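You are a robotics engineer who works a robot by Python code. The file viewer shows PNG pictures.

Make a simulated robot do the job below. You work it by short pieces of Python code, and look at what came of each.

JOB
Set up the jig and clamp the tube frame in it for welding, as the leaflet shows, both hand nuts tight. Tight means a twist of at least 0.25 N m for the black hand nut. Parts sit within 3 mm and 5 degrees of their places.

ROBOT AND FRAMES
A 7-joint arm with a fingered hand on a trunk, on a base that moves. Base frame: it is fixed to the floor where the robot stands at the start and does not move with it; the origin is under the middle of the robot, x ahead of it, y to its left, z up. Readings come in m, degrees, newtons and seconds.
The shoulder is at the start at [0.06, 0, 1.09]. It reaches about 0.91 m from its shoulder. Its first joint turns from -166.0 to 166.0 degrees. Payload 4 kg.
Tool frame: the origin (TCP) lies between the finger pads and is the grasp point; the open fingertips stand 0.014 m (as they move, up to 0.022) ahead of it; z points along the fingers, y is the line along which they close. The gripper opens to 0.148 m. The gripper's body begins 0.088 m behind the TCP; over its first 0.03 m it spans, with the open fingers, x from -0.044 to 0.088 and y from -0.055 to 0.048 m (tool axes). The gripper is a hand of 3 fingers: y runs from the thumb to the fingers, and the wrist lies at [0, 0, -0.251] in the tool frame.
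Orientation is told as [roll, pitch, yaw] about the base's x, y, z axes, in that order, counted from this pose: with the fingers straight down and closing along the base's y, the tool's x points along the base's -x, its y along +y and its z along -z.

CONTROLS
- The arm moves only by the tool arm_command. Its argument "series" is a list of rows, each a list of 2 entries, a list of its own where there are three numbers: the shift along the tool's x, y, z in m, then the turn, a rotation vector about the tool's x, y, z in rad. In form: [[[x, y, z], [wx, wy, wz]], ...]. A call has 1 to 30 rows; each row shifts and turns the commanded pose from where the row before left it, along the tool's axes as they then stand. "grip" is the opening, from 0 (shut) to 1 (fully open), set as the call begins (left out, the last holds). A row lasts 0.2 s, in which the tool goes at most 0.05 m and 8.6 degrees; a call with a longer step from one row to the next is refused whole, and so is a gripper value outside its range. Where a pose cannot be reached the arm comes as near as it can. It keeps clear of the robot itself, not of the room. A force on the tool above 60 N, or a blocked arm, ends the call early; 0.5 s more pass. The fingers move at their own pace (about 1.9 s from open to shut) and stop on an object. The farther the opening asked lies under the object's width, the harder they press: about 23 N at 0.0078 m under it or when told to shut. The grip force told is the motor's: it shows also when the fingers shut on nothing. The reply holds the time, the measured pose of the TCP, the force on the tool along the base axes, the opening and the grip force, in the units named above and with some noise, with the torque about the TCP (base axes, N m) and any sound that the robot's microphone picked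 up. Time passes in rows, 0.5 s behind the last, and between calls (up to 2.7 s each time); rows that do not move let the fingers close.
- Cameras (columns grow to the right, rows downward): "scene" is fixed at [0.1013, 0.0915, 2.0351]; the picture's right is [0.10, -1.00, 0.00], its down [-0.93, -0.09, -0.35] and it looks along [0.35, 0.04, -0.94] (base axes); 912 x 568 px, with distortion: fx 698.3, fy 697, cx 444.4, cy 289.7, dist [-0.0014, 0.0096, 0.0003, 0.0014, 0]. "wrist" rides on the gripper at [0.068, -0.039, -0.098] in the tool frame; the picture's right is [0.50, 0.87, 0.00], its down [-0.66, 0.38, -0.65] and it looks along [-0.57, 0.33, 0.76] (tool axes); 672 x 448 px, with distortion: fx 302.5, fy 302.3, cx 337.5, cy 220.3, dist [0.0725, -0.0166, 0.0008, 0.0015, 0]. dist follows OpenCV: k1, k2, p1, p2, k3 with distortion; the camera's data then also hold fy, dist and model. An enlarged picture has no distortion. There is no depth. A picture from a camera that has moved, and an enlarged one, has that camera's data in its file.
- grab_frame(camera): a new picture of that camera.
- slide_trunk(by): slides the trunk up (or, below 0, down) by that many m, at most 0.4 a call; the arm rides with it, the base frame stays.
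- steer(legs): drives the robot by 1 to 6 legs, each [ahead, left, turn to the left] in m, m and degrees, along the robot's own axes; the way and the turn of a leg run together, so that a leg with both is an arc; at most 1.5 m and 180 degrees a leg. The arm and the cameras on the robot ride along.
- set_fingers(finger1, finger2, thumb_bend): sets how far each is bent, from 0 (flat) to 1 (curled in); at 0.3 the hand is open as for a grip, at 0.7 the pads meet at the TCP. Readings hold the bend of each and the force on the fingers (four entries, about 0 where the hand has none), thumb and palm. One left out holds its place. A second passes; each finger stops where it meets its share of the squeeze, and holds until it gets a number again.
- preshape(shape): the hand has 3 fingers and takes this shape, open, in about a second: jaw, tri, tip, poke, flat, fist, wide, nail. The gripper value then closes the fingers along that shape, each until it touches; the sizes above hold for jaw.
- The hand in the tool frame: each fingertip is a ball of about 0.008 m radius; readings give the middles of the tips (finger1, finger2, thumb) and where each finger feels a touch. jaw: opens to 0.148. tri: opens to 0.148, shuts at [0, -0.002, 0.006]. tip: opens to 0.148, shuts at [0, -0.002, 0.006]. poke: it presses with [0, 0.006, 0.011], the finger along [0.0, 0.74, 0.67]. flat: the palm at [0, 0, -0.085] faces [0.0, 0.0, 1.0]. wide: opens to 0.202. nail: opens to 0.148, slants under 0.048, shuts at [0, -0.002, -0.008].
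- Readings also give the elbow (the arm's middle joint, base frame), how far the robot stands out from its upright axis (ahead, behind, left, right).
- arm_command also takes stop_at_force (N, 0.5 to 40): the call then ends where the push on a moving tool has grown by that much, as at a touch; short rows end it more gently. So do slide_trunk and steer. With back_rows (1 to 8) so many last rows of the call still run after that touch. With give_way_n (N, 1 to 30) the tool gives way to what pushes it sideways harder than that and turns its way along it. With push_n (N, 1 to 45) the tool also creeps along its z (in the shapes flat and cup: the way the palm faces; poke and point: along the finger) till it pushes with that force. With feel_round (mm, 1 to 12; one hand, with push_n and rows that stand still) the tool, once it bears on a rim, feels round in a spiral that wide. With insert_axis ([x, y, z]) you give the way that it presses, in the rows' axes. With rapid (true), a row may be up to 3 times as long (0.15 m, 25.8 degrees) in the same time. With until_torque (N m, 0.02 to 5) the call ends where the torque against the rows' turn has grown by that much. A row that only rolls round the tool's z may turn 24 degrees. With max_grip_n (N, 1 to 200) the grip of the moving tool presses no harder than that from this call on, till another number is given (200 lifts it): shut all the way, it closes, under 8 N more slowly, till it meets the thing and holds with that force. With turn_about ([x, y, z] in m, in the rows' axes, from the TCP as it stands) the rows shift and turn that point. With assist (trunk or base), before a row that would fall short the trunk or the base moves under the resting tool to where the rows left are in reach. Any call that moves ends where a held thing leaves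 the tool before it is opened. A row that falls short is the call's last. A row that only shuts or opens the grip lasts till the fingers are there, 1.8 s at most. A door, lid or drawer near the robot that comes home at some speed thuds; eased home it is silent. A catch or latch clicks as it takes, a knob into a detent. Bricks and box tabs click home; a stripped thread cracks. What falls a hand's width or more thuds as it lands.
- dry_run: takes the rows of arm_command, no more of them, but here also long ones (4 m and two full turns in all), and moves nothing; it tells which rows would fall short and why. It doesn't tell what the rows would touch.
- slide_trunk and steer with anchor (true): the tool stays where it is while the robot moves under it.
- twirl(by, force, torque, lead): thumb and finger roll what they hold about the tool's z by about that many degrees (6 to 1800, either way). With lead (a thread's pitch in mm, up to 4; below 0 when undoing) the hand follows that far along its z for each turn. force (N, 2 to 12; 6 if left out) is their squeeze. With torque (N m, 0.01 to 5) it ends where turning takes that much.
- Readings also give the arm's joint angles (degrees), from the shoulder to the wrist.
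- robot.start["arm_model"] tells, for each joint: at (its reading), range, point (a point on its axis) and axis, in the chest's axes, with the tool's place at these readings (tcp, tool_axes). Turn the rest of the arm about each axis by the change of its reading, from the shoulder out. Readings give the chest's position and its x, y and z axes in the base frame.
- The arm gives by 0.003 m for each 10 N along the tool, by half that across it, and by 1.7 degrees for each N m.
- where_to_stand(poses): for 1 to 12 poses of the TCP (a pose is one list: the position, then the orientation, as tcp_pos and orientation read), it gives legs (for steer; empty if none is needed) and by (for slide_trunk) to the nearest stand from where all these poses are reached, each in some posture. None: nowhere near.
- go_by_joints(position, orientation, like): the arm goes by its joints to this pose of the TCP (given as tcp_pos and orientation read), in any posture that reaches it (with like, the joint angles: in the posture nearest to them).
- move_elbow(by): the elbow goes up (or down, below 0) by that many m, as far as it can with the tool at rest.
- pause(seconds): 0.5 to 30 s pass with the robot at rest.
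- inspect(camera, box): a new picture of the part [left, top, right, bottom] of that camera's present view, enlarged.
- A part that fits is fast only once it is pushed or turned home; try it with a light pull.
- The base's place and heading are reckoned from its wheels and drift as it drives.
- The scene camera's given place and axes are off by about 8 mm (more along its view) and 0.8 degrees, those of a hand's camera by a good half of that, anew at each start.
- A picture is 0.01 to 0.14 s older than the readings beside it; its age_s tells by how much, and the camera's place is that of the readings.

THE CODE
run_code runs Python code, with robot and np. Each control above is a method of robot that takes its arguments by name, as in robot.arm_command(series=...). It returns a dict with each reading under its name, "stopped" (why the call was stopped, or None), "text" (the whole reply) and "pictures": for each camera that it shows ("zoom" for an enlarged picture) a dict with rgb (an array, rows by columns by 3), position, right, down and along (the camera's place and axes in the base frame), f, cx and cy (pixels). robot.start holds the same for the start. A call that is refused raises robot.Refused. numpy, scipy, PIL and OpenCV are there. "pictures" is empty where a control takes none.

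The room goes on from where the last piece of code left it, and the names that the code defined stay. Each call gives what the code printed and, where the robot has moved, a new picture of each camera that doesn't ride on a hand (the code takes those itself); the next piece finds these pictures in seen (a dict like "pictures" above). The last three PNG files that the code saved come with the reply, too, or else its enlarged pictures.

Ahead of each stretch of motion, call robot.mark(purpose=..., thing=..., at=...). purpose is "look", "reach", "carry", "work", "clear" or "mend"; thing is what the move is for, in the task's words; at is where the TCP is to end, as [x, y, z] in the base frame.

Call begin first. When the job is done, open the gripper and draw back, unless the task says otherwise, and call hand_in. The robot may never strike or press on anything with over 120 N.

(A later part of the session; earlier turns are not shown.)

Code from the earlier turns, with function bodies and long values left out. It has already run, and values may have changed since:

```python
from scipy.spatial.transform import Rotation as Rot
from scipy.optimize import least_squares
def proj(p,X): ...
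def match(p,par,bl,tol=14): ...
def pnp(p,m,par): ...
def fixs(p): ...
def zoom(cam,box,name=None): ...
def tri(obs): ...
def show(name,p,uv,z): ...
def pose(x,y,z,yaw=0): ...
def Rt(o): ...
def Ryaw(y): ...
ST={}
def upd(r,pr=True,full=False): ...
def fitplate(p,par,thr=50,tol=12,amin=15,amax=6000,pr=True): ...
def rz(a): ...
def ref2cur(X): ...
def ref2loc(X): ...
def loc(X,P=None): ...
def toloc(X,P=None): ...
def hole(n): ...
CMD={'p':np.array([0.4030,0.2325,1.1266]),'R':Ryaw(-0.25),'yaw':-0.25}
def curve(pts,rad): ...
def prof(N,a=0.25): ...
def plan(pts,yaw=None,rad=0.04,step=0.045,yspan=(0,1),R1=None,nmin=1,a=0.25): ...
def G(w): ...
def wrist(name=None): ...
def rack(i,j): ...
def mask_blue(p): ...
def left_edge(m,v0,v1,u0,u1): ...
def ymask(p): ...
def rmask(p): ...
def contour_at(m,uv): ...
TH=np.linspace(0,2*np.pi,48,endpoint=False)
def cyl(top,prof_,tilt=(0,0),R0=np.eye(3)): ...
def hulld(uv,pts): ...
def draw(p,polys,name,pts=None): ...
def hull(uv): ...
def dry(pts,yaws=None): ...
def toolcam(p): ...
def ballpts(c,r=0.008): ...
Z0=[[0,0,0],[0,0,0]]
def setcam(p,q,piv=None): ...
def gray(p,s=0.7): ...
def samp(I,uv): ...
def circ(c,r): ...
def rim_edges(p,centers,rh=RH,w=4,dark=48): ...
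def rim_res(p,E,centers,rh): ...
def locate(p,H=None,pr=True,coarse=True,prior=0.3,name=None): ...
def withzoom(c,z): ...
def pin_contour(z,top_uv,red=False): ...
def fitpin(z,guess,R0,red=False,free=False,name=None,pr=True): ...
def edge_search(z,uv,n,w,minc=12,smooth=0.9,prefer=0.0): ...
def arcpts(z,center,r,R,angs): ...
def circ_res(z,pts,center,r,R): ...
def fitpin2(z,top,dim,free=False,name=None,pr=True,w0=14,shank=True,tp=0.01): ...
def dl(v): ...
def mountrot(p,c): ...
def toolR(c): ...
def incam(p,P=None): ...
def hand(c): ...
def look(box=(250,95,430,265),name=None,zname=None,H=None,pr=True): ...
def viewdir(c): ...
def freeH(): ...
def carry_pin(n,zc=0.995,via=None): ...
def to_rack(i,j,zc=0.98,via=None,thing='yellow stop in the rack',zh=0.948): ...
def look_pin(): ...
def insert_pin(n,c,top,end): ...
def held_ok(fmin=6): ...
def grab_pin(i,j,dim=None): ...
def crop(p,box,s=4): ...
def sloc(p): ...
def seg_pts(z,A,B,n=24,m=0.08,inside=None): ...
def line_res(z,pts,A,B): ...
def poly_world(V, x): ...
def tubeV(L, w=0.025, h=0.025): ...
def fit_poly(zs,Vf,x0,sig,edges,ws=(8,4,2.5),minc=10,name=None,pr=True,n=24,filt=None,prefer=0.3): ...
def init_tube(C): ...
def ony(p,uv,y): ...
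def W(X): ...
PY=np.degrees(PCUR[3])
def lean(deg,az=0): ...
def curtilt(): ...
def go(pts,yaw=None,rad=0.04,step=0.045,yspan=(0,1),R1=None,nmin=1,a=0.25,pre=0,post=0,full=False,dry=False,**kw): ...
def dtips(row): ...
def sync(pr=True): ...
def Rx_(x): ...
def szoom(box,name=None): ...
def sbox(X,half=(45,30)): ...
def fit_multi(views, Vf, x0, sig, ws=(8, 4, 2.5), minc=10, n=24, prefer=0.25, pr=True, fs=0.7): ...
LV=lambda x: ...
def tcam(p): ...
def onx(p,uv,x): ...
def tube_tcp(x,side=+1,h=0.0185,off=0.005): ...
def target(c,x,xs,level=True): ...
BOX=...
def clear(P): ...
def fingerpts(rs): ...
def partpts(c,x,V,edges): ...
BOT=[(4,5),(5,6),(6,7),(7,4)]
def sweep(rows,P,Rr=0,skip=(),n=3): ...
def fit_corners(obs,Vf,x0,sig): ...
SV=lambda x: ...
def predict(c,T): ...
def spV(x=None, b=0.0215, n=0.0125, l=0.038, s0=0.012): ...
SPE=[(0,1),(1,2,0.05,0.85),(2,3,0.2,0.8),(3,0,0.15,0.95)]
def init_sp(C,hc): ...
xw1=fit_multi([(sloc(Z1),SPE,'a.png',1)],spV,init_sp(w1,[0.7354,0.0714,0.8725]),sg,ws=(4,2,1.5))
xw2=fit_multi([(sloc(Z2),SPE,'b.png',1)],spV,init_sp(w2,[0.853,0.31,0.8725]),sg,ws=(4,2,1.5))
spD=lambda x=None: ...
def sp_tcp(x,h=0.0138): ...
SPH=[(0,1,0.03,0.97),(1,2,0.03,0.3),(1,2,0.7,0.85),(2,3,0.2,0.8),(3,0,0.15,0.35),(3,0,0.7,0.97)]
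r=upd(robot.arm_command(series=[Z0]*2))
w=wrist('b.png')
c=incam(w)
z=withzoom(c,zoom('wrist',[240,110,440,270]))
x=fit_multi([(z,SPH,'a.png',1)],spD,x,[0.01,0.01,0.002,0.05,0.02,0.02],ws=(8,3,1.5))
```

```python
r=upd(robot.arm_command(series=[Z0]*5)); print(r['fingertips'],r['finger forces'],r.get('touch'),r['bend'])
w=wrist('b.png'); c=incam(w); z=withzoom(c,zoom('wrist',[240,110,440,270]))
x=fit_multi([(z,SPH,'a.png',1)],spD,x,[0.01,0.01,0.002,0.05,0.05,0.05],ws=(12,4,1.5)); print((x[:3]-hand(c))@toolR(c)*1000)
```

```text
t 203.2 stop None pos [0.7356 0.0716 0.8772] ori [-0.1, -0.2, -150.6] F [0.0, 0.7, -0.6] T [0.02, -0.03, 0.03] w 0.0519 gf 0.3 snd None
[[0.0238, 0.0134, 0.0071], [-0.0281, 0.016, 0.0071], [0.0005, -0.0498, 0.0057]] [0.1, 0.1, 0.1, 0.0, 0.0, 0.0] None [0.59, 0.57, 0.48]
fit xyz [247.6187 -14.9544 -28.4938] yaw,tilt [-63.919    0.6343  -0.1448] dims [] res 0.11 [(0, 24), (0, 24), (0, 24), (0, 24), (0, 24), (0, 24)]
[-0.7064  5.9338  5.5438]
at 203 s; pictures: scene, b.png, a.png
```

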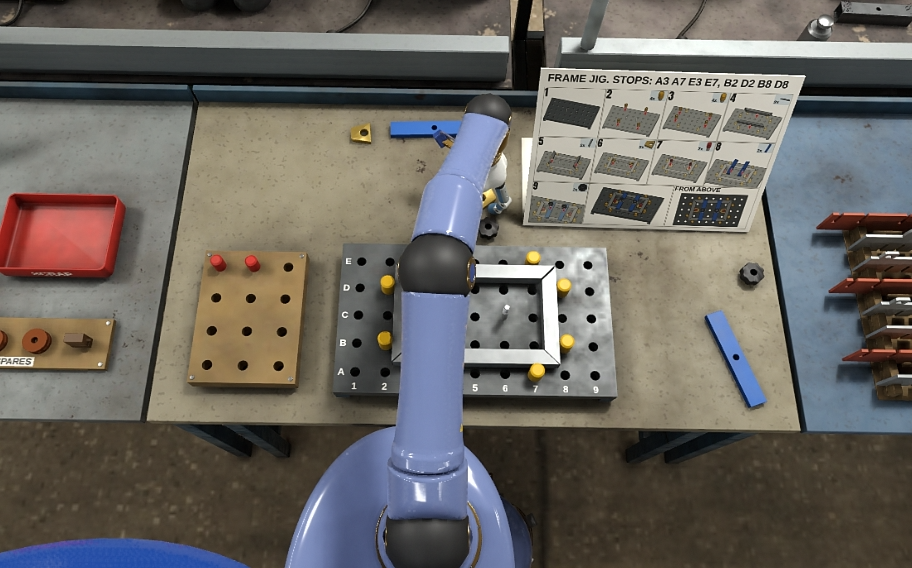

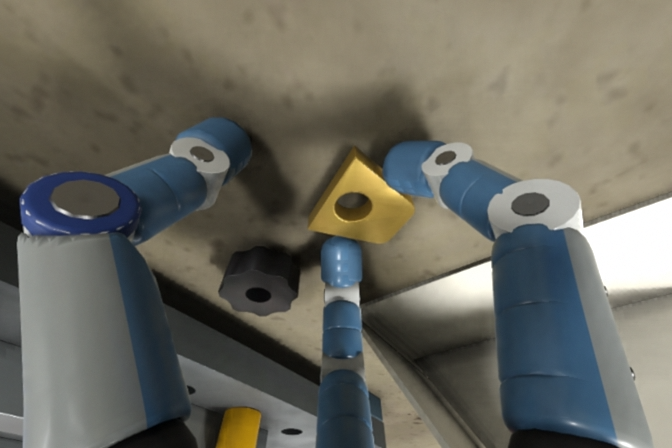

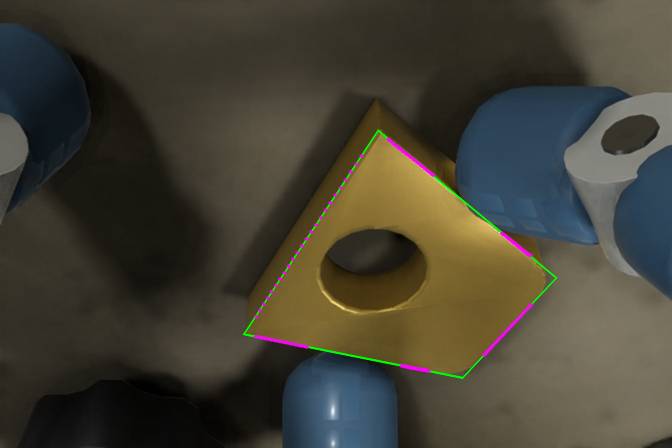

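```python
r=upd(robot.set_fingers(finger1=0.64,finger2=0.64)); print(r['fingertips'],r['finger forces'],r.get('touch'),r['bend'])
w=wrist('b.png'); c=incam(w); z=withzoom(c,zoom('wrist',[240,110,440,270]))
x=fit_multi([(z,SPH,'a.png',1)],spD,x,[0.01,0.01,0.002,0.05,0.05,0.05],ws=(12,4,1.5)); print((x[:3]-hand(c))@toolR(c)*1000)
```

```text
t 204.1 stop None pos [0.7356 0.0714 0.8777] ori [0.0, -0.2, -150.6] F [0.1, 0.0, 1.8] T [-0.05, 0.01, 0.03] w 0.0493 gf 3.3 snd None
[[0.022, 0.0117, 0.0067], [-0.0254, 0.0131, 0.0087], [0.0005, -0.0498, 0.0057]] [2.9, 3.7, 0.0, 0.0, 0.0, 0.1] [[0.0167, 0.0104, 0.0072], [-0.02, 0.0127, 0.0093], None] [0.6, 0.58, 0.48]
fit xyz [245.9249 -13.7541 -28.4456] yaw,tilt [-63.533    0.6692  -0.1059] dims [] res 0.09 [(0, 24), (0, 24), (0, 24), (0, 24), (0, 22), (0, 24)]
[-1.6383  4.0766  5.9541]
at 204 s; pictures: scene, b.png, a.png
```

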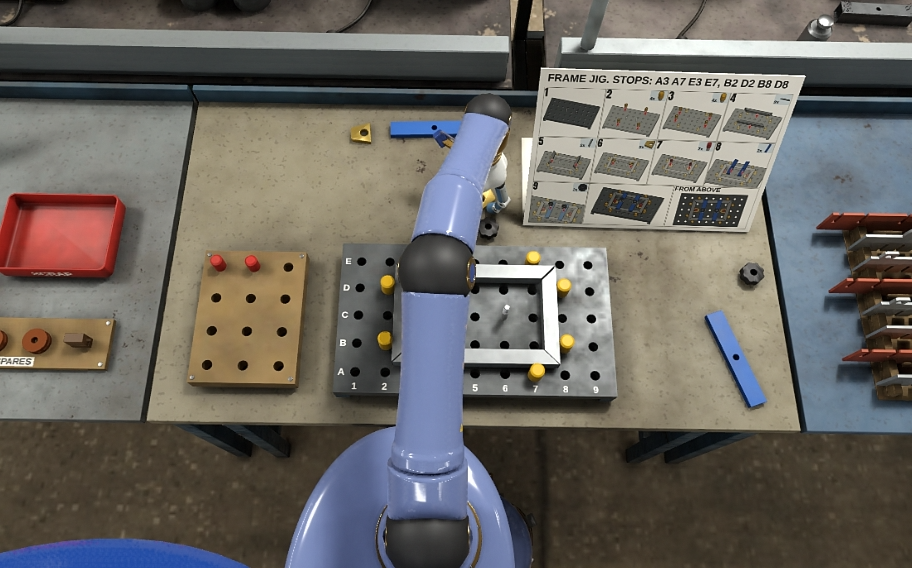

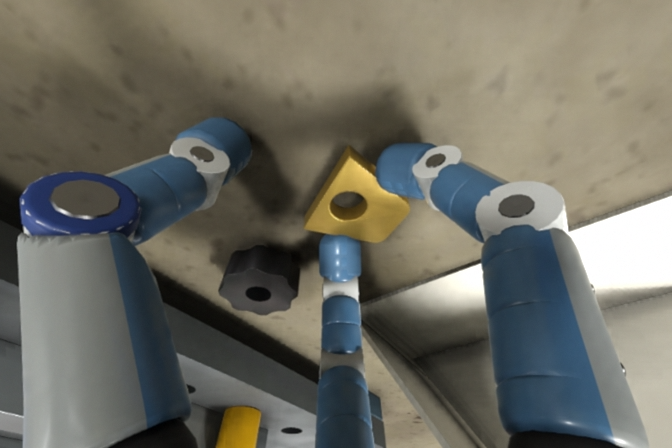

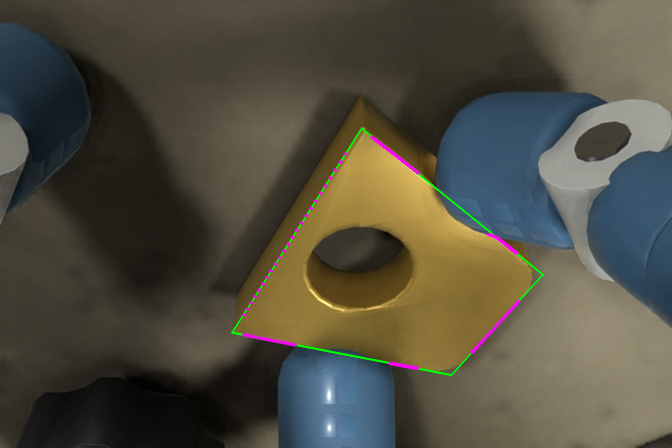

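```python
tC3=W([0,0.106,0.016])
robot.mark(purpose='carry',thing='brass block to hole C3',at=tC3.tolist())
r=go([CMD['p']+[0,0,0.024]],pre=2,step=0.007,a=0.4); print(r['fingertips'],r['finger forces'],r.get('touch'),r['bend'])
T_in=(toolR(c).T@(x[:3]-hand(c)),toolR(c).T@Rx_(x))
w=wrist('b.png'); c=incam(w); z=withzoom(c,zoom('wrist',[240,110,440,270]))
x=fit_multi([(z,SPH,'a.png',1)],spD,predict(c,T_in),[0.01,0.01,0.005,0.05,0.1,0.1],ws=(12,4,1.5)); print((x[:3]-hand(c))@toolR(c)*1000)
```

```text
t 206.0 stop None pos [0.7354 0.0714 0.8993] ori [-0.1, -0.2, -150.6] F [-0.8, 0.4, -1.0] T [0.04, 0.01, -0.01] w 0.0493 gf 2.3 snd None
  rows 8 meas-cmd mm [ 0.8679  0.2349 -0.9917]
[[0.0216, 0.0112, 0.0083], [-0.0254, 0.0131, 0.0087], [0.0005, -0.0498, 0.0057]] [2.6, 2.6, 0.1, 0.1, 0.0, 0.0] [[0.0154, 0.01, 0.0079], [-0.0191, 0.0119, 0.0078], None] [0.6, 0.58, 0.48]
fit xyz [245.7933 -14.5797  -6.6264] yaw,tilt [-63.9894   0.3009  -0.6899] dims [] res 0.14 [(0, 24), (0, 24), (0, 24), (0, 24), (0, 20), (0, 24)]
[-1.8802  3.9689  6.839 ]
at 206 s; pictures: scene, b.png, a.png
```

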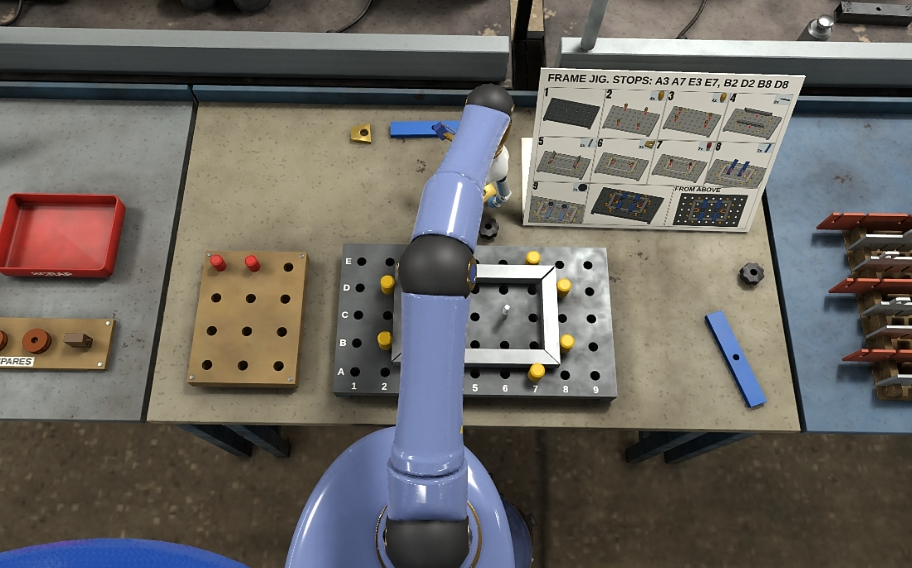

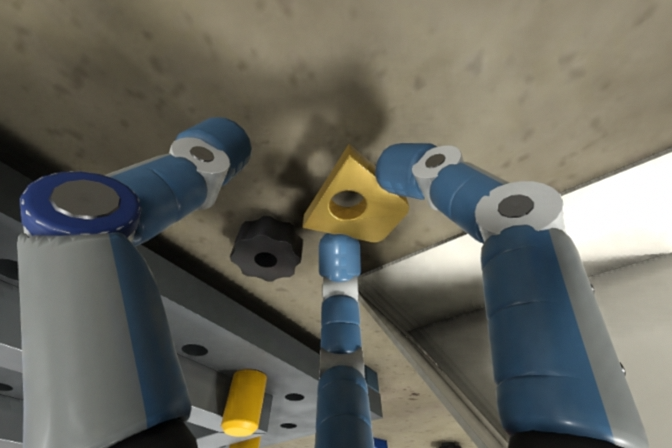

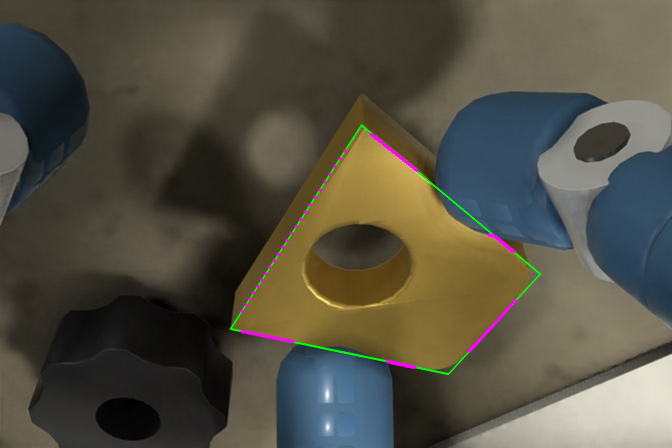

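```python
T_in=(toolR(c).T@(x[:3]-hand(c)),toolR(c).T@Rx_(x))
t,y,e=target(c,x,[0,0.0975,0.040,-np.pi/2],level=False); print(t,y,np.degrees(e))
p=CMD['p']; zc=0.972
pts=[[p[0],p[1],zc],W([0.09,0.105,0.073]),np.r_[t[:2],zc],t]; kw=dict(yaw=y,R1=e,rad=[0.04,0.05,0.025],yspan=(0.1,0.8),step=0.026,a=0.3)
rows,_,_,_=plan(pts,**kw); print(len(rows)); m=sweep(rows,partpts(c,x,spD(),BOT)); m2=sweep(rows,*fingerpts([24.5,28.5,50]))
assert min(m,m2)>0.004
r=go(pts,post=1,**kw); print(r['fingertips'],r['finger forces'])
c,z=look(box=(240,110,440,270),H=freeH(),name='b.png')
x=fit_multi([(z,SPH,'a.png',1)],spD,predict(c,T_in),[0.01,0.01,0.005,0.05,0.1,0.1],ws=(8,4,1.5)); print((x[:3]-hand(c))@toolR(c)*1000)
```

```text
[0.4823 0.1623 0.9469] -176.6202476182918 [-0. -0. -0.]
19
clearance [('tubeL', (0.0061, 18)), ('cyl8', (0.0178, 18)), ('cyl12', (0.0231, 0))]
clearance [('tubeL', (0.0125, 18)), ('cyl12', (0.0225, 0)), ('leaflet', (0.0241, 0))]
t 210.2 stop None pos [0.4835 0.1618 0.9473] ori [0.0, -0.2, -176.4] F [-0.7, -0.2, 0.0] T [-0.01, -0.01, 0.02] w 0.0493 gf 2.3 snd None
  rows 20 meas-cmd mm [ 1.2027 -0.5004  0.3819]
[[0.0216, 0.0112, 0.0083], [-0.0254, 0.0131, 0.0087], [0.0005, -0.0498, 0.0057]] [2.5, 2.5, 0.0, 0.0, 0.1, 0.1]
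locate: holes 14 dq mm [0.2043 0.7871 0.4861] deg [0.0437 0.0349 0.0411] rh 8.07 res 0.08
hand in plate frame [  2.8517 102.8081  47.6598] tilt [-0.2003  0.0559]  cmd-hand [-0.2867 -1.9615 -0.2698]
fit xyz [ 0.6859 98.9533 39.6711] yaw,tilt [-89.8861  -1.1957  -1.9979] dims [] res 0.25 [(0, 24), (0, 24), (0, 24), (0, 24), (0, 18), (0, 24)]
[-2.0624  3.9034  7.9925]
at 210 s; pictures: scene, b.png, a.png
```

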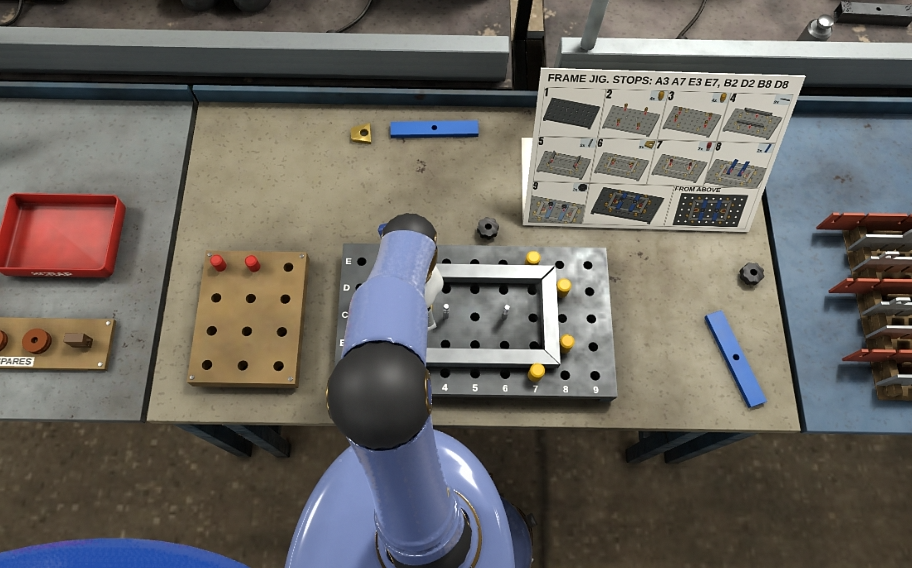

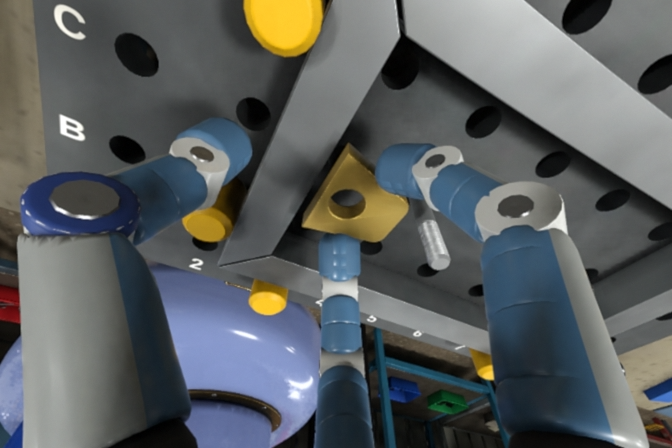

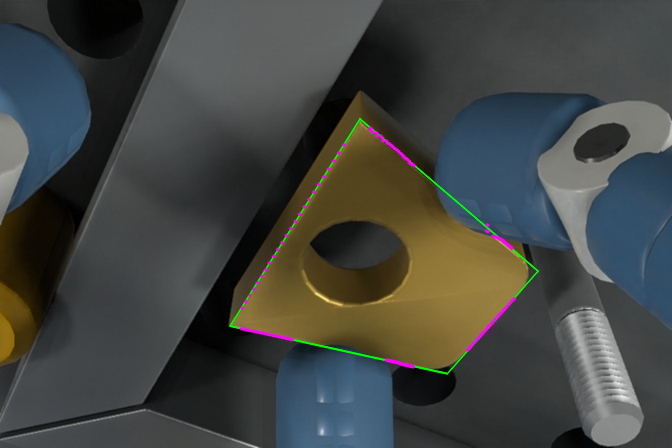

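```python
T_in=(toolR(c).T@(x[:3]-hand(c)),toolR(c).T@Rx_(x))
t1,y,e=target(c,x,[0,0.0993,0.0135,-np.pi/2],level=False)
t2=t1+dl([0,0.0007,-0.0045])
robot.mark(purpose='carry',thing='brass block onto hole C3',at=t2.tolist())
r=go([t1+[0,0,0.018],t1,t2],yaw=y,R1=e,rad=[0.004,0.002],step=0.005,a=0.1,stop_at_force=3); print(r['fingertips'],r['finger forces'])
if r['stopped']: sync()
c,z=look(box=(240,110,440,270),H=freeH(),name='b.png')
x0=predict(c,T_in); x0[2]=0.010; x0[4:]=0
x=fit_multi([(z,SPH,'a.png',1)],spD,x0,[0.01,0.01,0.0005,0.05,0.01,0.01],ws=(8,4,1.5)); print((x[:3]-hand(c))@toolR(c)*1000)
```

```text
t 212.6 stop stopped in row 7: the force on the tool changed by as much as was asked; the commanded pose now lies on the row's line, as far along as the tool got pos [0.483  0.1629 0.9176] ori [0.1, 0.0, -176.6] F [0.0, 0.1, 1.7] T [0.01, 0.02, 0.0] w 0.0493 gf 3.4 snd None
  rows 7 meas-cmd mm [ 1.4645 -0.3834  1.353 ]
[[0.0217, 0.0122, 0.0069], [-0.0254, 0.0131, 0.0087], [0.0005, -0.0498, 0.0057]] [2.8, 3.1, 0.0, 0.0, 0.0, 0.1]
sync: moved belief by [ 0.2849 -0.167   0.9791] deg [-0.0064 -0.0064 -0.0049] meas-cmd [ 1.1796 -0.2164  0.3739]
locate: holes 9 dq mm [-1.1012  1.5604 -0.6601] deg [ 0.1814  0.0519 -0.0691] rh 8.09 res 0.087
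hand in plate frame [  2.5087 103.3874  17.3042] tilt [-0.0034  0.0048]  cmd-hand [-0.374  -1.6947  0.3938]
fit xyz [  0.96   100.017   10.9808] yaw,tilt [-90.5679  -0.3192  -0.0235] dims [] res 0.06 [(0, 20), (0, 24), (0, 24), (0, 17), (0, 7)]
[-1.4697  3.406   6.3232]
at 213 s; pictures: scene, b.png, a.png
```

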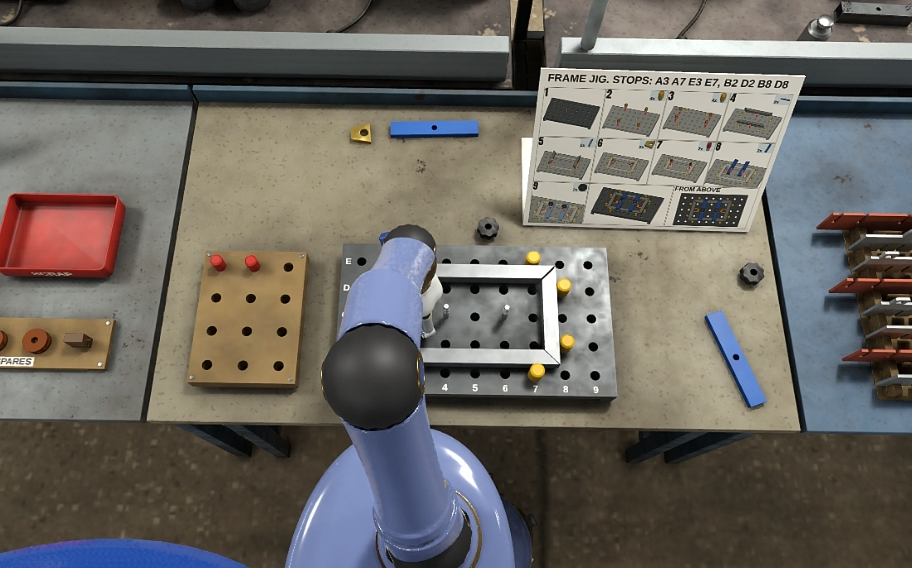

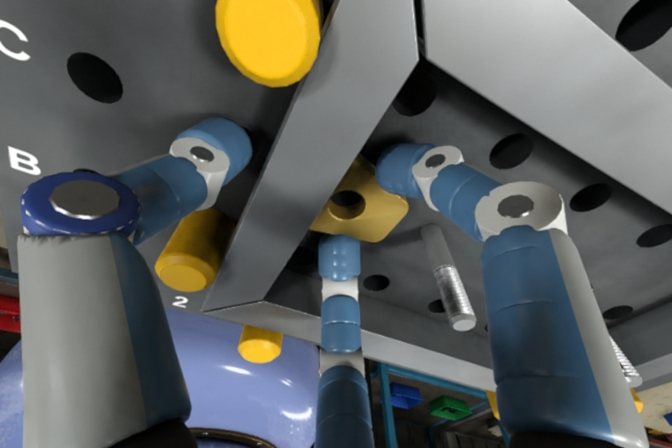

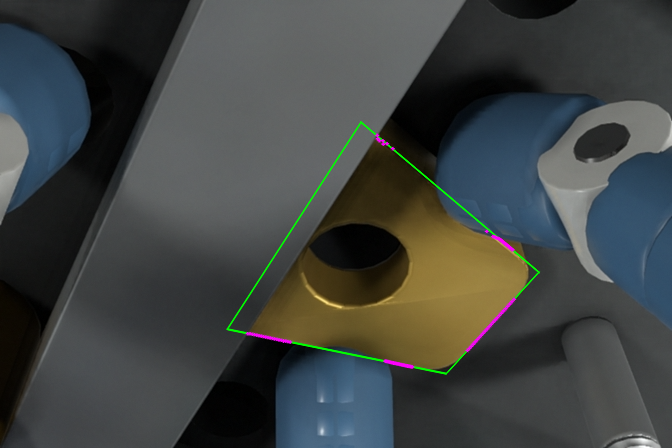

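```python
SPP=[(1,2,0.12,0.3),(1,2,0.7,0.85),(2,3,0.2,0.8),(3,0,0.15,0.35),(3,0,0.68,0.86)]
def fit_circle(z,c0,r0,angs,free_r=True,ws=(10,4,2),name=None,minc=10,R=np.eye(3),free_z=False):
    x=np.r_[c0,r0]; x0=x.copy()
    for w in ws:
        E=edge_search(z,*arcpts(z,x[:3],x[3],R,angs),w,minc=minc,prefer=0.2)
        res=least_squares(lambda q:np.r_[circ_res(z,E[:,:2],q[:3],q[3],R),(q[2]-x0[2])/(0.003 if free_z else 1e-6),(q[3]-r0)/(0.002 if free_r else 1e-6)],x,loss='cauchy',f_scale=0.6,x_scale=1e-3); x=res.x
    print('circle',x*1000,'res',round(np.median(np.abs(res.fun)),2),len(E))
    if name: draw(z,[arcpts(z,x[:3],x[3],R,TH)[0]],name,E[:,:2])
    return x
x=fit_multi([(z,SPP,None,1)],spD,x0,[0.01,0.01,1e-6,0.05,1e-6,1e-6],ws=(6,3,1.5))
q=fit_circle(z,np.r_[x[:2],0.010],0.0086,np.radians(np.linspace(130,400,50)),name='a.png',ws=(4,2))
d=np.array([0,0.1007,0])-np.r_[x[:2],0]; print(d)
robot.mark(purpose='carry',thing='brass block onto hole C3',at=(CMD['p']+dl(d)).tolist())
r=go([CMD['p']+dl(d)+[0,0,0.0002]],nmin=2)
robot.mark(purpose='clear',thing='brass block on C3',at=CMD['p'].tolist())
r=upd(robot.set_fingers(finger1=0.54,finger2=0.53)); print(r['fingertips'],r['finger forces'])
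c,z=look(box=(240,110,440,270),H=freeH())
x=fit_multi([(z,[(1,2,0.12,0.85),(2,3,0.2,0.8),(3,0,0.15,0.85)],'b.png',1)],spD,x,[0.01,0.01,1e-6,0.05,1e-6,1e-6],ws=(8,3,1.5))
```

```text
fit xyz [ 0.1182 99.3465 10.    ] yaw,tilt [-90.4241  -0.       0.    ] dims [] res 0.13 [(0, 24), (0, 24), (0, 24), (0, 21), (0, 5)]
circle [ 0.1695 99.5548 10.      8.2696] res 0.15 47
[-0.0001  0.0014  0.    ]
t 213.0 stop None pos [0.4826 0.1637 0.918 ] ori [0.1, 0.0, -176.6] F [0.0, -0.3, 0.9] T [-0.02, -0.02, 0.03] w 0.0493 gf 2.7 snd None
  rows 2 meas-cmd mm [ 1.009  -0.7555  0.5739]
t 214.0 stop None pos [0.4825 0.1638 0.9179] ori [0.1, 0.0, -176.6] F [-0.7, 0.5, 1.0] T [0.0, 0.0, 0.0] w 0.0578 gf 0.3 snd None
[[0.0319, 0.0166, 0.0077], [-0.0345, 0.0183, 0.0081], [0.0005, -0.0498, 0.0057]] [0.6, 0.1, 0.0, 0.1, 0.0, 0.0]
locate: holes 8 dq mm [-0.4533  1.0399 -0.3671] deg [ 0.0354  0.0785 -0.018 ] rh 8.08 res 0.105
hand in plate frame [  1.488  104.4561  17.1803] tilt [0.0058 0.0224]  cmd-hand [ 0.5019 -1.3364  0.7176]
fit xyz [ -0.696  100.3176  10.    ] yaw,tilt [-90.5074  -0.       0.    ] dims [] res 0.45 [(0, 24), (0, 24), (0, 24)]
at 214 s; pictures: scene, a.png, b.png
```

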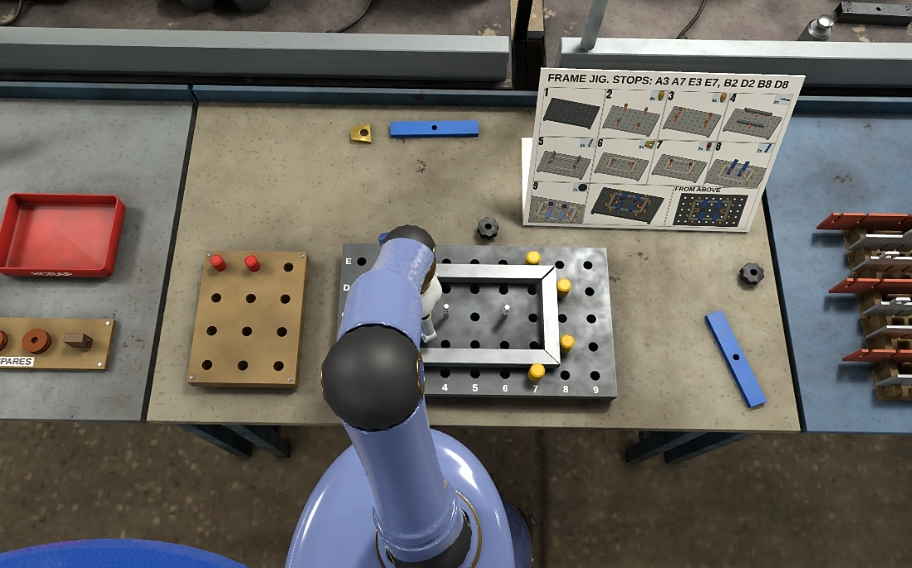

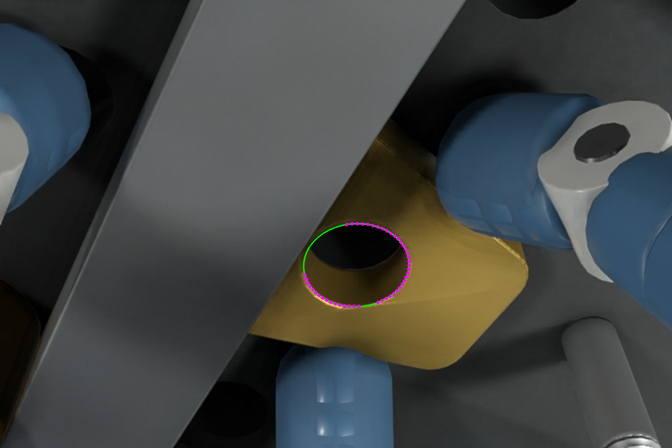

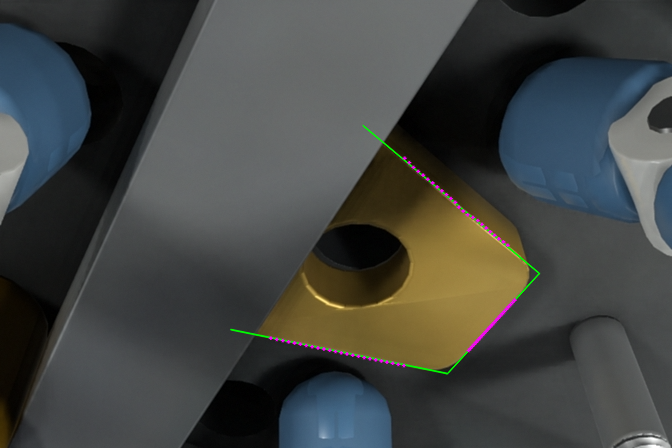

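```python
BOX['spL']=(-0.022,0.022,0.074,0.112,0.010)
BOX['B1']=(0.383,0.413,-0.010,0.162,-0.026)
az=11.0; yw=-79+PY; e=lean(28.5,az)
Rh=Rot.from_rotvec(e).as_matrix()@Ryaw(yw); tipT=np.array([0,-0.017,0.006])
tw=W([xw2[0],xw2[1],-0.028+0.0045])-Rh@tipT; print(tw)
p=CMD['p']; zc=0.975
rad_=dl([np.cos(np.radians(az)),np.sin(np.radians(az)),0])
pts=[[p[0],p[1],zc],np.r_[(tw-0.06*rad_)[:2],zc],tw+[0,0,0.022]-0.004*rad_]; kw=dict(yaw=yw,R1=e,rad=[0.025,0.07],yspan=(0.1,0.92),a=0.22)
rows,_,_,_=plan(pts,**kw); print(len(rows)); sweep(rows[:4],*fingerpts([36,39,50]),skip=('plate',),n=4); sweep(rows,*fingerpts([25,25,25]),skip=('plate','tubeL','spL'),n=4)
go(pts+[tw],dry=True,**dict(kw,rad=[0.025,0.07,0.005],yspan=(0.1,0.88)))
```

```text
[0.8663 0.3078 0.8891]
22
clearance [('spL', (0.0013, 0)), ('tubeL', (0.0071, 0)), ('tubeE', (0.0164, 0)), ('tubeA', (0.0166, 0))]
clearance [('tubeE', (0.0225, 0)), ('tubeA', (0.0246, 0)), ('cyl5', (0.0261, 0)), ('cyl2', (0.0264, 8))]
23 every row is in reach
fingertips at the last pose, as now bent (base frame): [[0.876, 0.343, 0.89], [0.894, 0.281, 0.891], [0.827, 0.297, 0.861]]
at 214 s; pictures: scene
```

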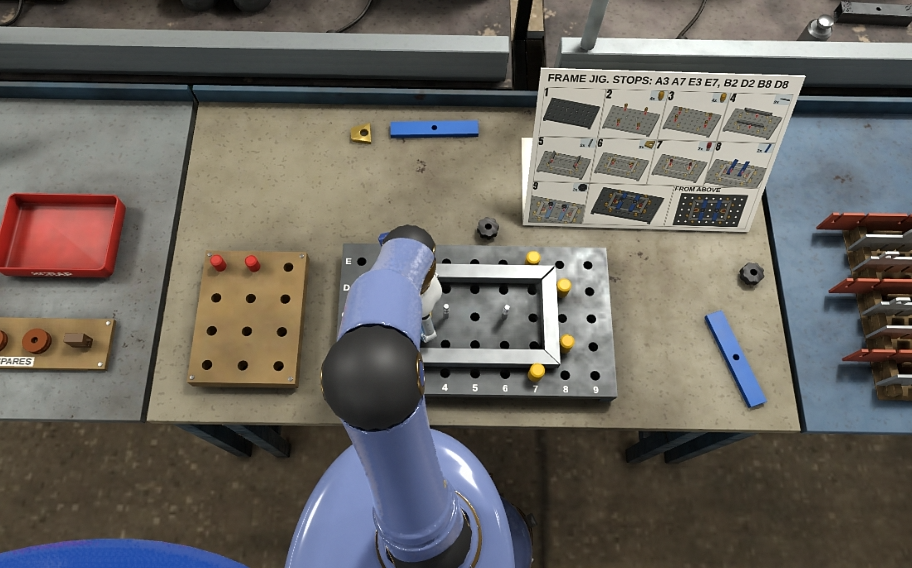

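```python
robot.mark(purpose='clear',thing='brass block on C3',at=[p[0],p[1],0.952])
r=go([[p[0],p[1],0.952]],step=0.02)
robot.mark(purpose='reach',thing='far brass block',at=tw.tolist())
kw=dict(yaw=yw,R1=e,rad=[0.02,0.07],yspan=(0.03,0.92),a=0.22)
rows,_,_,_=plan(pts,**kw); print(len(rows)); m=sweep(rows,*fingerpts([30,30,30]),skip=('plate',),n=4)
assert m>0.004
r=go(pts,grip=G(0.018),post=1,**kw); print(r['fingertips'],r['joint angles'],r['trunk travel left (down, up)'])
w=wrist('b.png'); c=incam(w); z=withzoom(c,zoom('wrist',[220,90,420,250],'a.png')); print(hand(c))
V=poly_world(spD(),xw2); draw(z,[proj(z,V[:4])],'a.png')
zs=szoom([365,240,585,390],'c.png')
```

```text
t 214.9 stop None pos [0.4817 0.1648 0.9526] ori [0.0, 0.1, -176.6] F [-0.2, -0.1, 0.2] T [-0.02, 0.03, 0.0] w 0.0593 gf 0.0 snd None
  rows 2 meas-cmd mm [0.109  0.3445 0.6   ]
19
clearance [('tubeL', (0.0139, 0)), ('cyl2', (0.0254, 6)), ('cyl5', (0.028, 4)), ('spL', (0.029, 0))]
t 219.1 stop None pos [0.8626 0.3066 0.9114] ori [28.5, 0.0, -74.2] F [0.1, 0.4, -0.2] T [0.01, 0.0, 0.0] w 0.0179 gf 0.2 snd None
  rows 20 meas-cmd mm [ 0.1557 -0.1642  0.2873]
[[0.0143, 0.0078, 0.0056], [-0.0158, 0.0072, 0.0058], [0.0006, -0.0174, 0.0054]] [-15.6, 67.4, 0.1, 38.6, 0.2, 45.5, -0.5] [-0.524, 0.066]
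[0.3925 0.2134 0.0106]
at 219 s; pictures: scene, b.png, a.png, c.png
```

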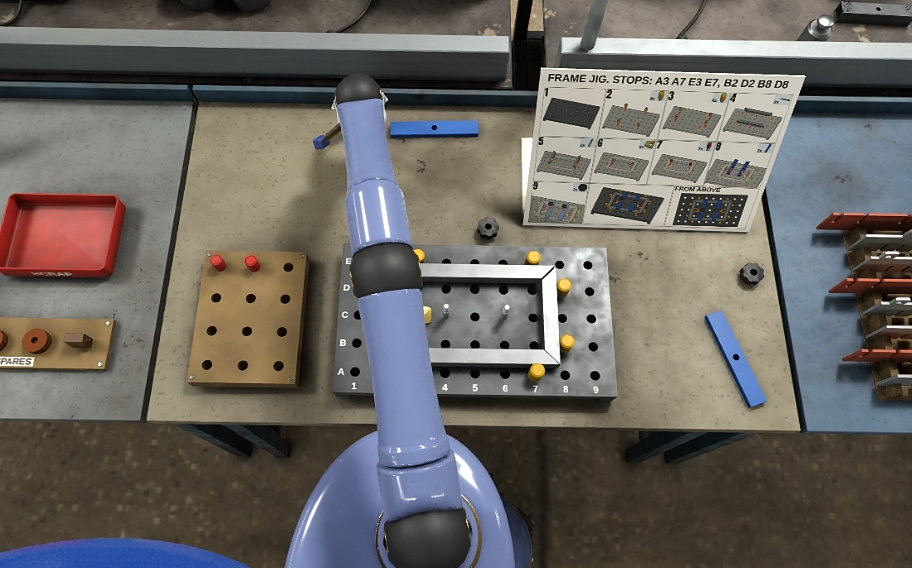

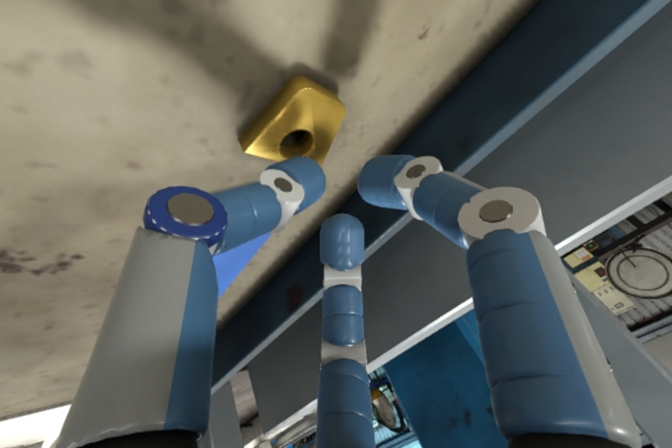

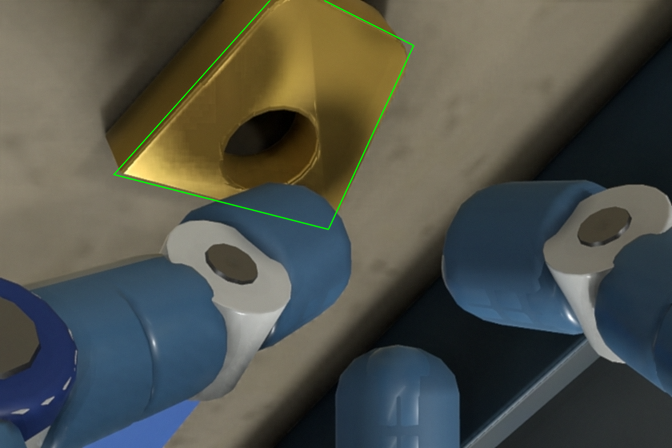

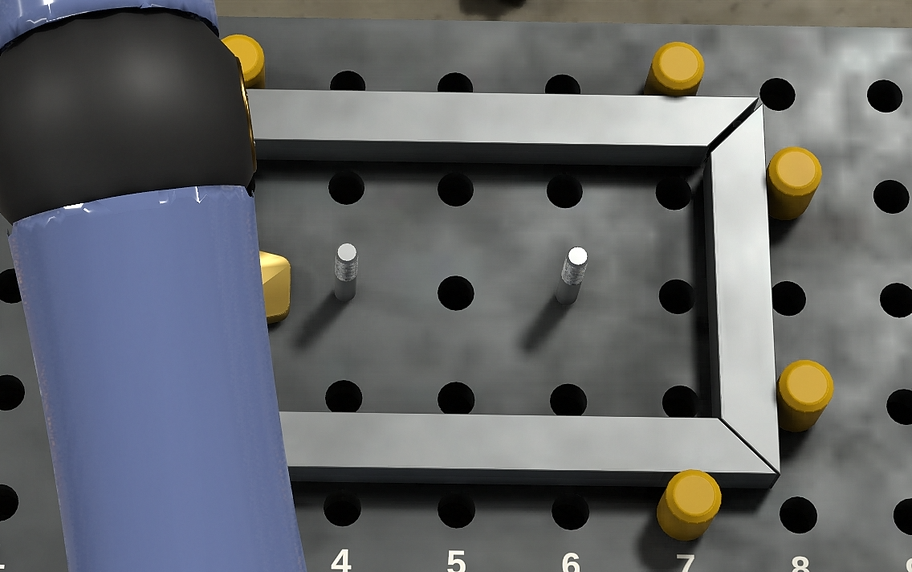

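```python
x=fit_multi([(z,[(0,1,0.7,0.97),(1,2,0.3,0.85),(2,3,0.2,0.6),(3,0,0.15,0.8)],'a.png',1)],spD,xw2[:6],[0.01,0.01,0.001,0.01,1e-4,1e-4],ws=(10,4,2))
tip=hand(c)+toolR(c)@np.array(ST['fingertips'][2]); print(tip*1000)
d=np.r_[x[:2],x[2]+0.0045]-tip+[0.0005,0,0]; print(d*1000)
assert np.linalg.norm(d-[0.004,0.001,-0.022])<0.005
t=CMD['p']+dl(d)
robot.mark(purpose='reach',thing='hole of the far brass block',at=t.tolist())
r=go([t+[0,0,0.012],t-[0,0,0.004]],rad=0.005,step=0.004,a=0.15,stop_at_force=4,max_grip_n=200,post=2)
if r['stopped']: sync()
print(r.get('mean force'),r['fingertips'],r['finger forces'],r.get('touch'))
w=wrist('b.png'); c=incam(w); tip=hand(c)+toolR(c)@np.array(ST['fingertips'][2]); print(tip*1000)
```

```text
fit xyz [385.5447 213.4539 -28.2014] yaw,tilt [94.9792  0.     -0.    ] dims [] res 0.07 [(0, 24), (0, 24), (0, 24)]
[379.9207 211.579   -2.4174]
[  6.124    1.8749 -21.284 ]
t 221.2 stop None pos [0.8686 0.3101 0.8858] ori [28.6, 0.0, -74.3] F [0.1, -0.7, 2.0] T [-0.01, 0.03, 0.04] w 0.0173 gf 0.1 snd None
  rows 10 meas-cmd mm [ 0.207   0.9627 -0.0287]
[0.59, -0.52, 1.95] [[0.0143, 0.0078, 0.0056], [-0.0158, 0.0072, 0.0058], [-0.0004, -0.0154, 0.0065]] [0.0, 0.0, 0.0, 0.0, 2.1, 0.0] [None, None, [0.0013, -0.0249, 0.0046]]
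[388.2707 213.8585 -26.6438]
at 221 s; pictures: scene, a.png, b.png
```

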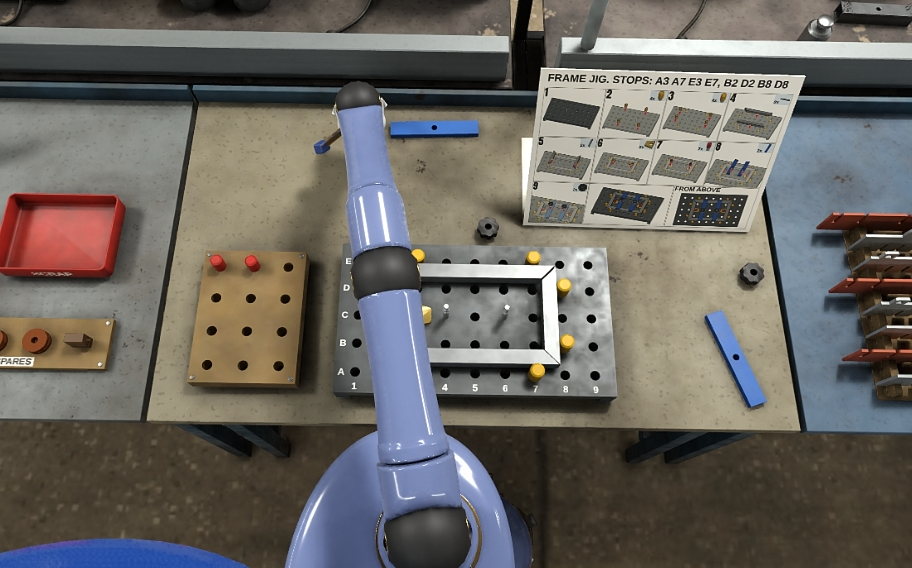

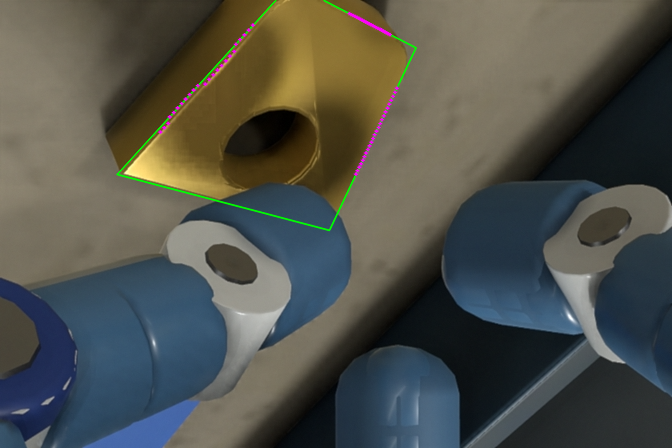

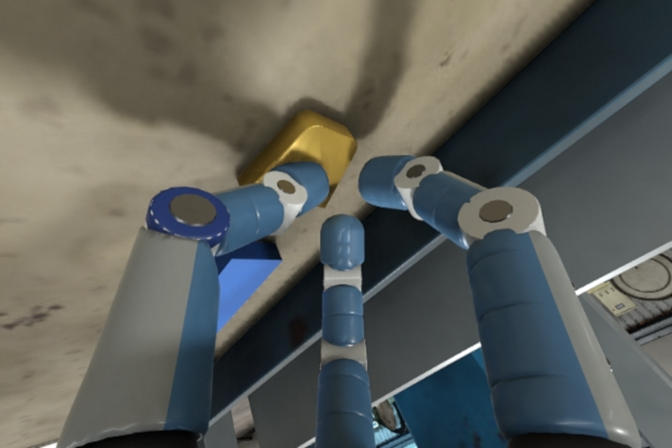

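```python
t=CMD['p']-0.132*rad_+[0,0,-0.0005]
robot.mark(purpose='work',thing='draw the far brass block into reach',at=t.tolist())
r=go([t],step=0.016,a=0.3,post=1); print(r['fingertips'],r['finger forces'],r.get('touch'))
w=wrist('b.png'); c=incam(w); z=withzoom(c,zoom('wrist',[220,90,420,250],'a.png'))
tip=hand(c)+toolR(c)@np.array(ST['fingertips'][2]); print(tip*1000)
```

```text
t 224.1 stop None pos [0.7403 0.273  0.8863] ori [28.6, 0.0, -74.3] F [1.3, 0.8, 4.6] T [-0.04, 0.09, -0.02] w 0.0187 gf 0.0 snd None
  rows 13 meas-cmd mm [-1.0338 -0.3608  0.9713]
[[0.0143, 0.0078, 0.0056], [-0.0158, 0.0072, 0.0058], [-0.0002, -0.0171, 0.0054]] [0.0, 0.0, 0.1, 0.0, 4.5, 0.0] [None, None, [0.0008, -0.0274, 0.0038]]
[255.8581 187.9866 -25.9681]
at 224 s; pictures: scene, b.png, a.png
```

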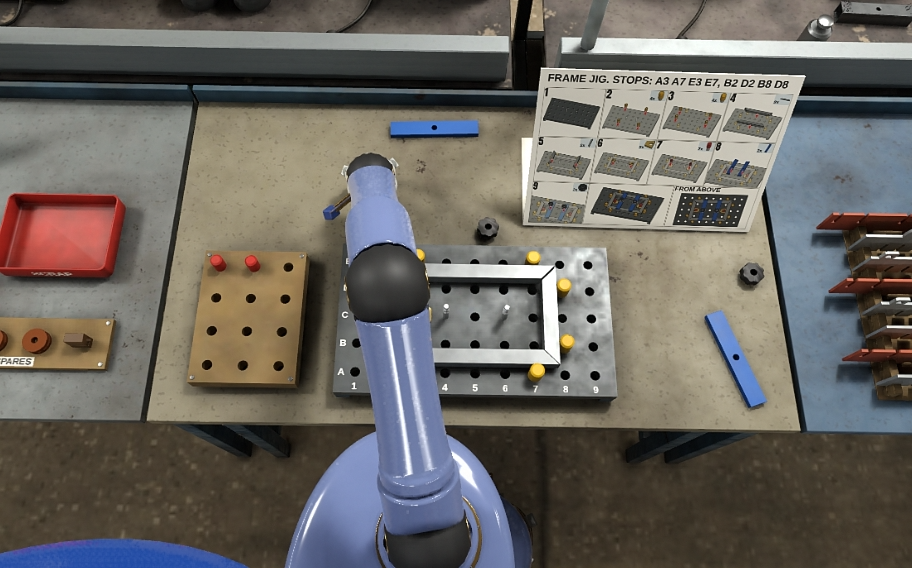

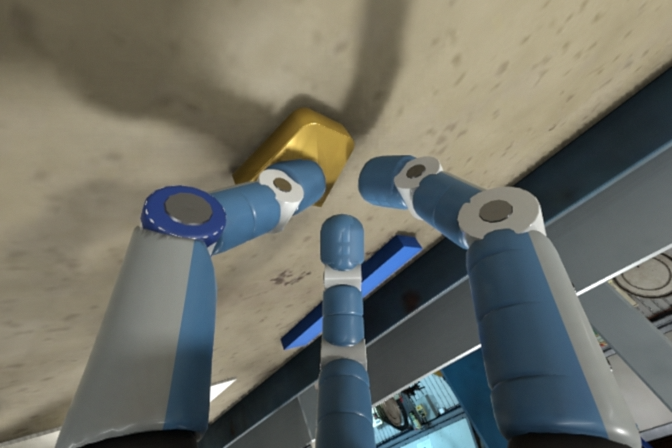

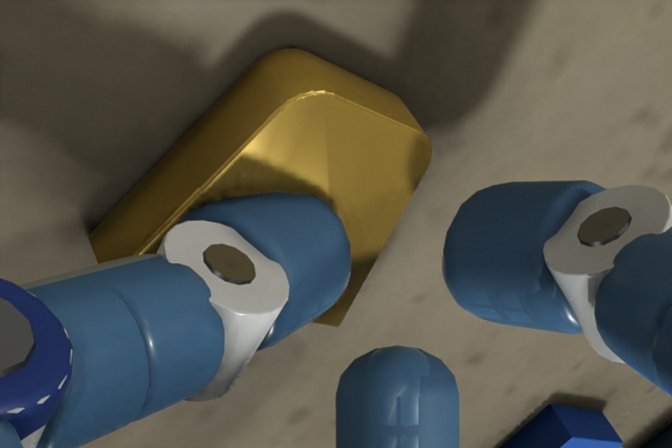

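```python
x=fit_multi([(z,[(1,2,0.35,0.85),(2,3,0.2,0.7),(3,0,0.15,0.6)],None,1)],spD,[0.2535,0.1875,-0.028,np.radians(94),0,0],[0.01,0.01,0.0005,0.05,1e-4,1e-4],ws=(14,5,2))
gw2,yw=sp_tcp(x,h=0.016); yw+=PY; print(gw2,yw)
robot.mark(purpose='reach',thing='second brass block',at=W(gw2).tolist())
p=CMD['p']
r=go([p+[0,0,0.028]],step=0.016)
pts=[W(gw2+[0,0,0.045]),W(gw2+[0,0,0.026])]; kw=dict(yaw=yw,R1=np.zeros(3),rad=[0.015],yspan=(0,0.97),a=0.2)
go(pts+[W(gw2)],dry=True,**dict(kw,rad=[0.015,0.005],yspan=(0,0.6)))
r=go(pts,grip=G(0.082),post=1,**kw); print(r['fingertips'],r['joint angles'])
c,z=look(box=(240,80,440,240),H=freeH(),name='b.png')
x=fit_multi([(z,SPE,'a.png',1)],spD,x,[0.01,0.01,0.002,0.05,0.002,0.002],ws=(12,4,1.5)); print((x[:3]-hand(c))@toolR(c)*1000)
```

```text
fit xyz [256.1812 186.6428 -30.5191] yaw,tilt [94.0083  0.      0.    ] dims [] res 0.05 [(0, 24), (0, 24), (0, 24)]
[ 0.2566  0.1805 -0.0245] 8.734086279218491
t 225.0 stop None pos [0.7409 0.2736 0.9135] ori [28.6, 0.0, -74.3] F [0.5, 0.1, 0.4] T [0.01, -0.04, 0.02] w 0.0192 gf 0.1 snd None
  rows 2 meas-cmd mm [-0.4338  0.2392  0.1713]
21 every row is in reach
fingertips at the last pose, as now bent (base frame): [[0.715, 0.267, 0.868], [0.743, 0.271, 0.868], [0.732, 0.243, 0.868]]
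t 228.0 stop None pos [0.7292 0.2608 0.9002] ori [0.1, 0.0, 8.8] F [-0.7, -0.3, 0.3] T [0.02, -0.01, 0.02] w 0.081 gf 0.0 snd None
  rows 14 meas-cmd mm [-0.3868 -0.2546 -0.5091]
[[0.0417, 0.0238, 0.0057], [-0.0415, 0.024, 0.0061], [-0.0007, -0.0492, 0.0065]] [-6.8, 60.8, 19.7, 50.4, -18.2, 71.1, -76.2]
locate failed too many indices for array: array is 1-dimensional, but 2 were indexed
hand in plate frame [256.9847 180.5838   0.8881] tilt [-0.053  -0.0311]  cmd-hand [ 0.1415 -1.6559  0.2929]
fit xyz [254.3915 187.8707 -29.4634] yaw,tilt [93.7937 -0.6267 -0.0481] dims [] res 0.22 [(0, 24), (0, 24), (0, 24), (0, 24)]
[ 2.0243  7.4713 30.3498]
at 228 s; pictures: scene, b.png, a.png
```

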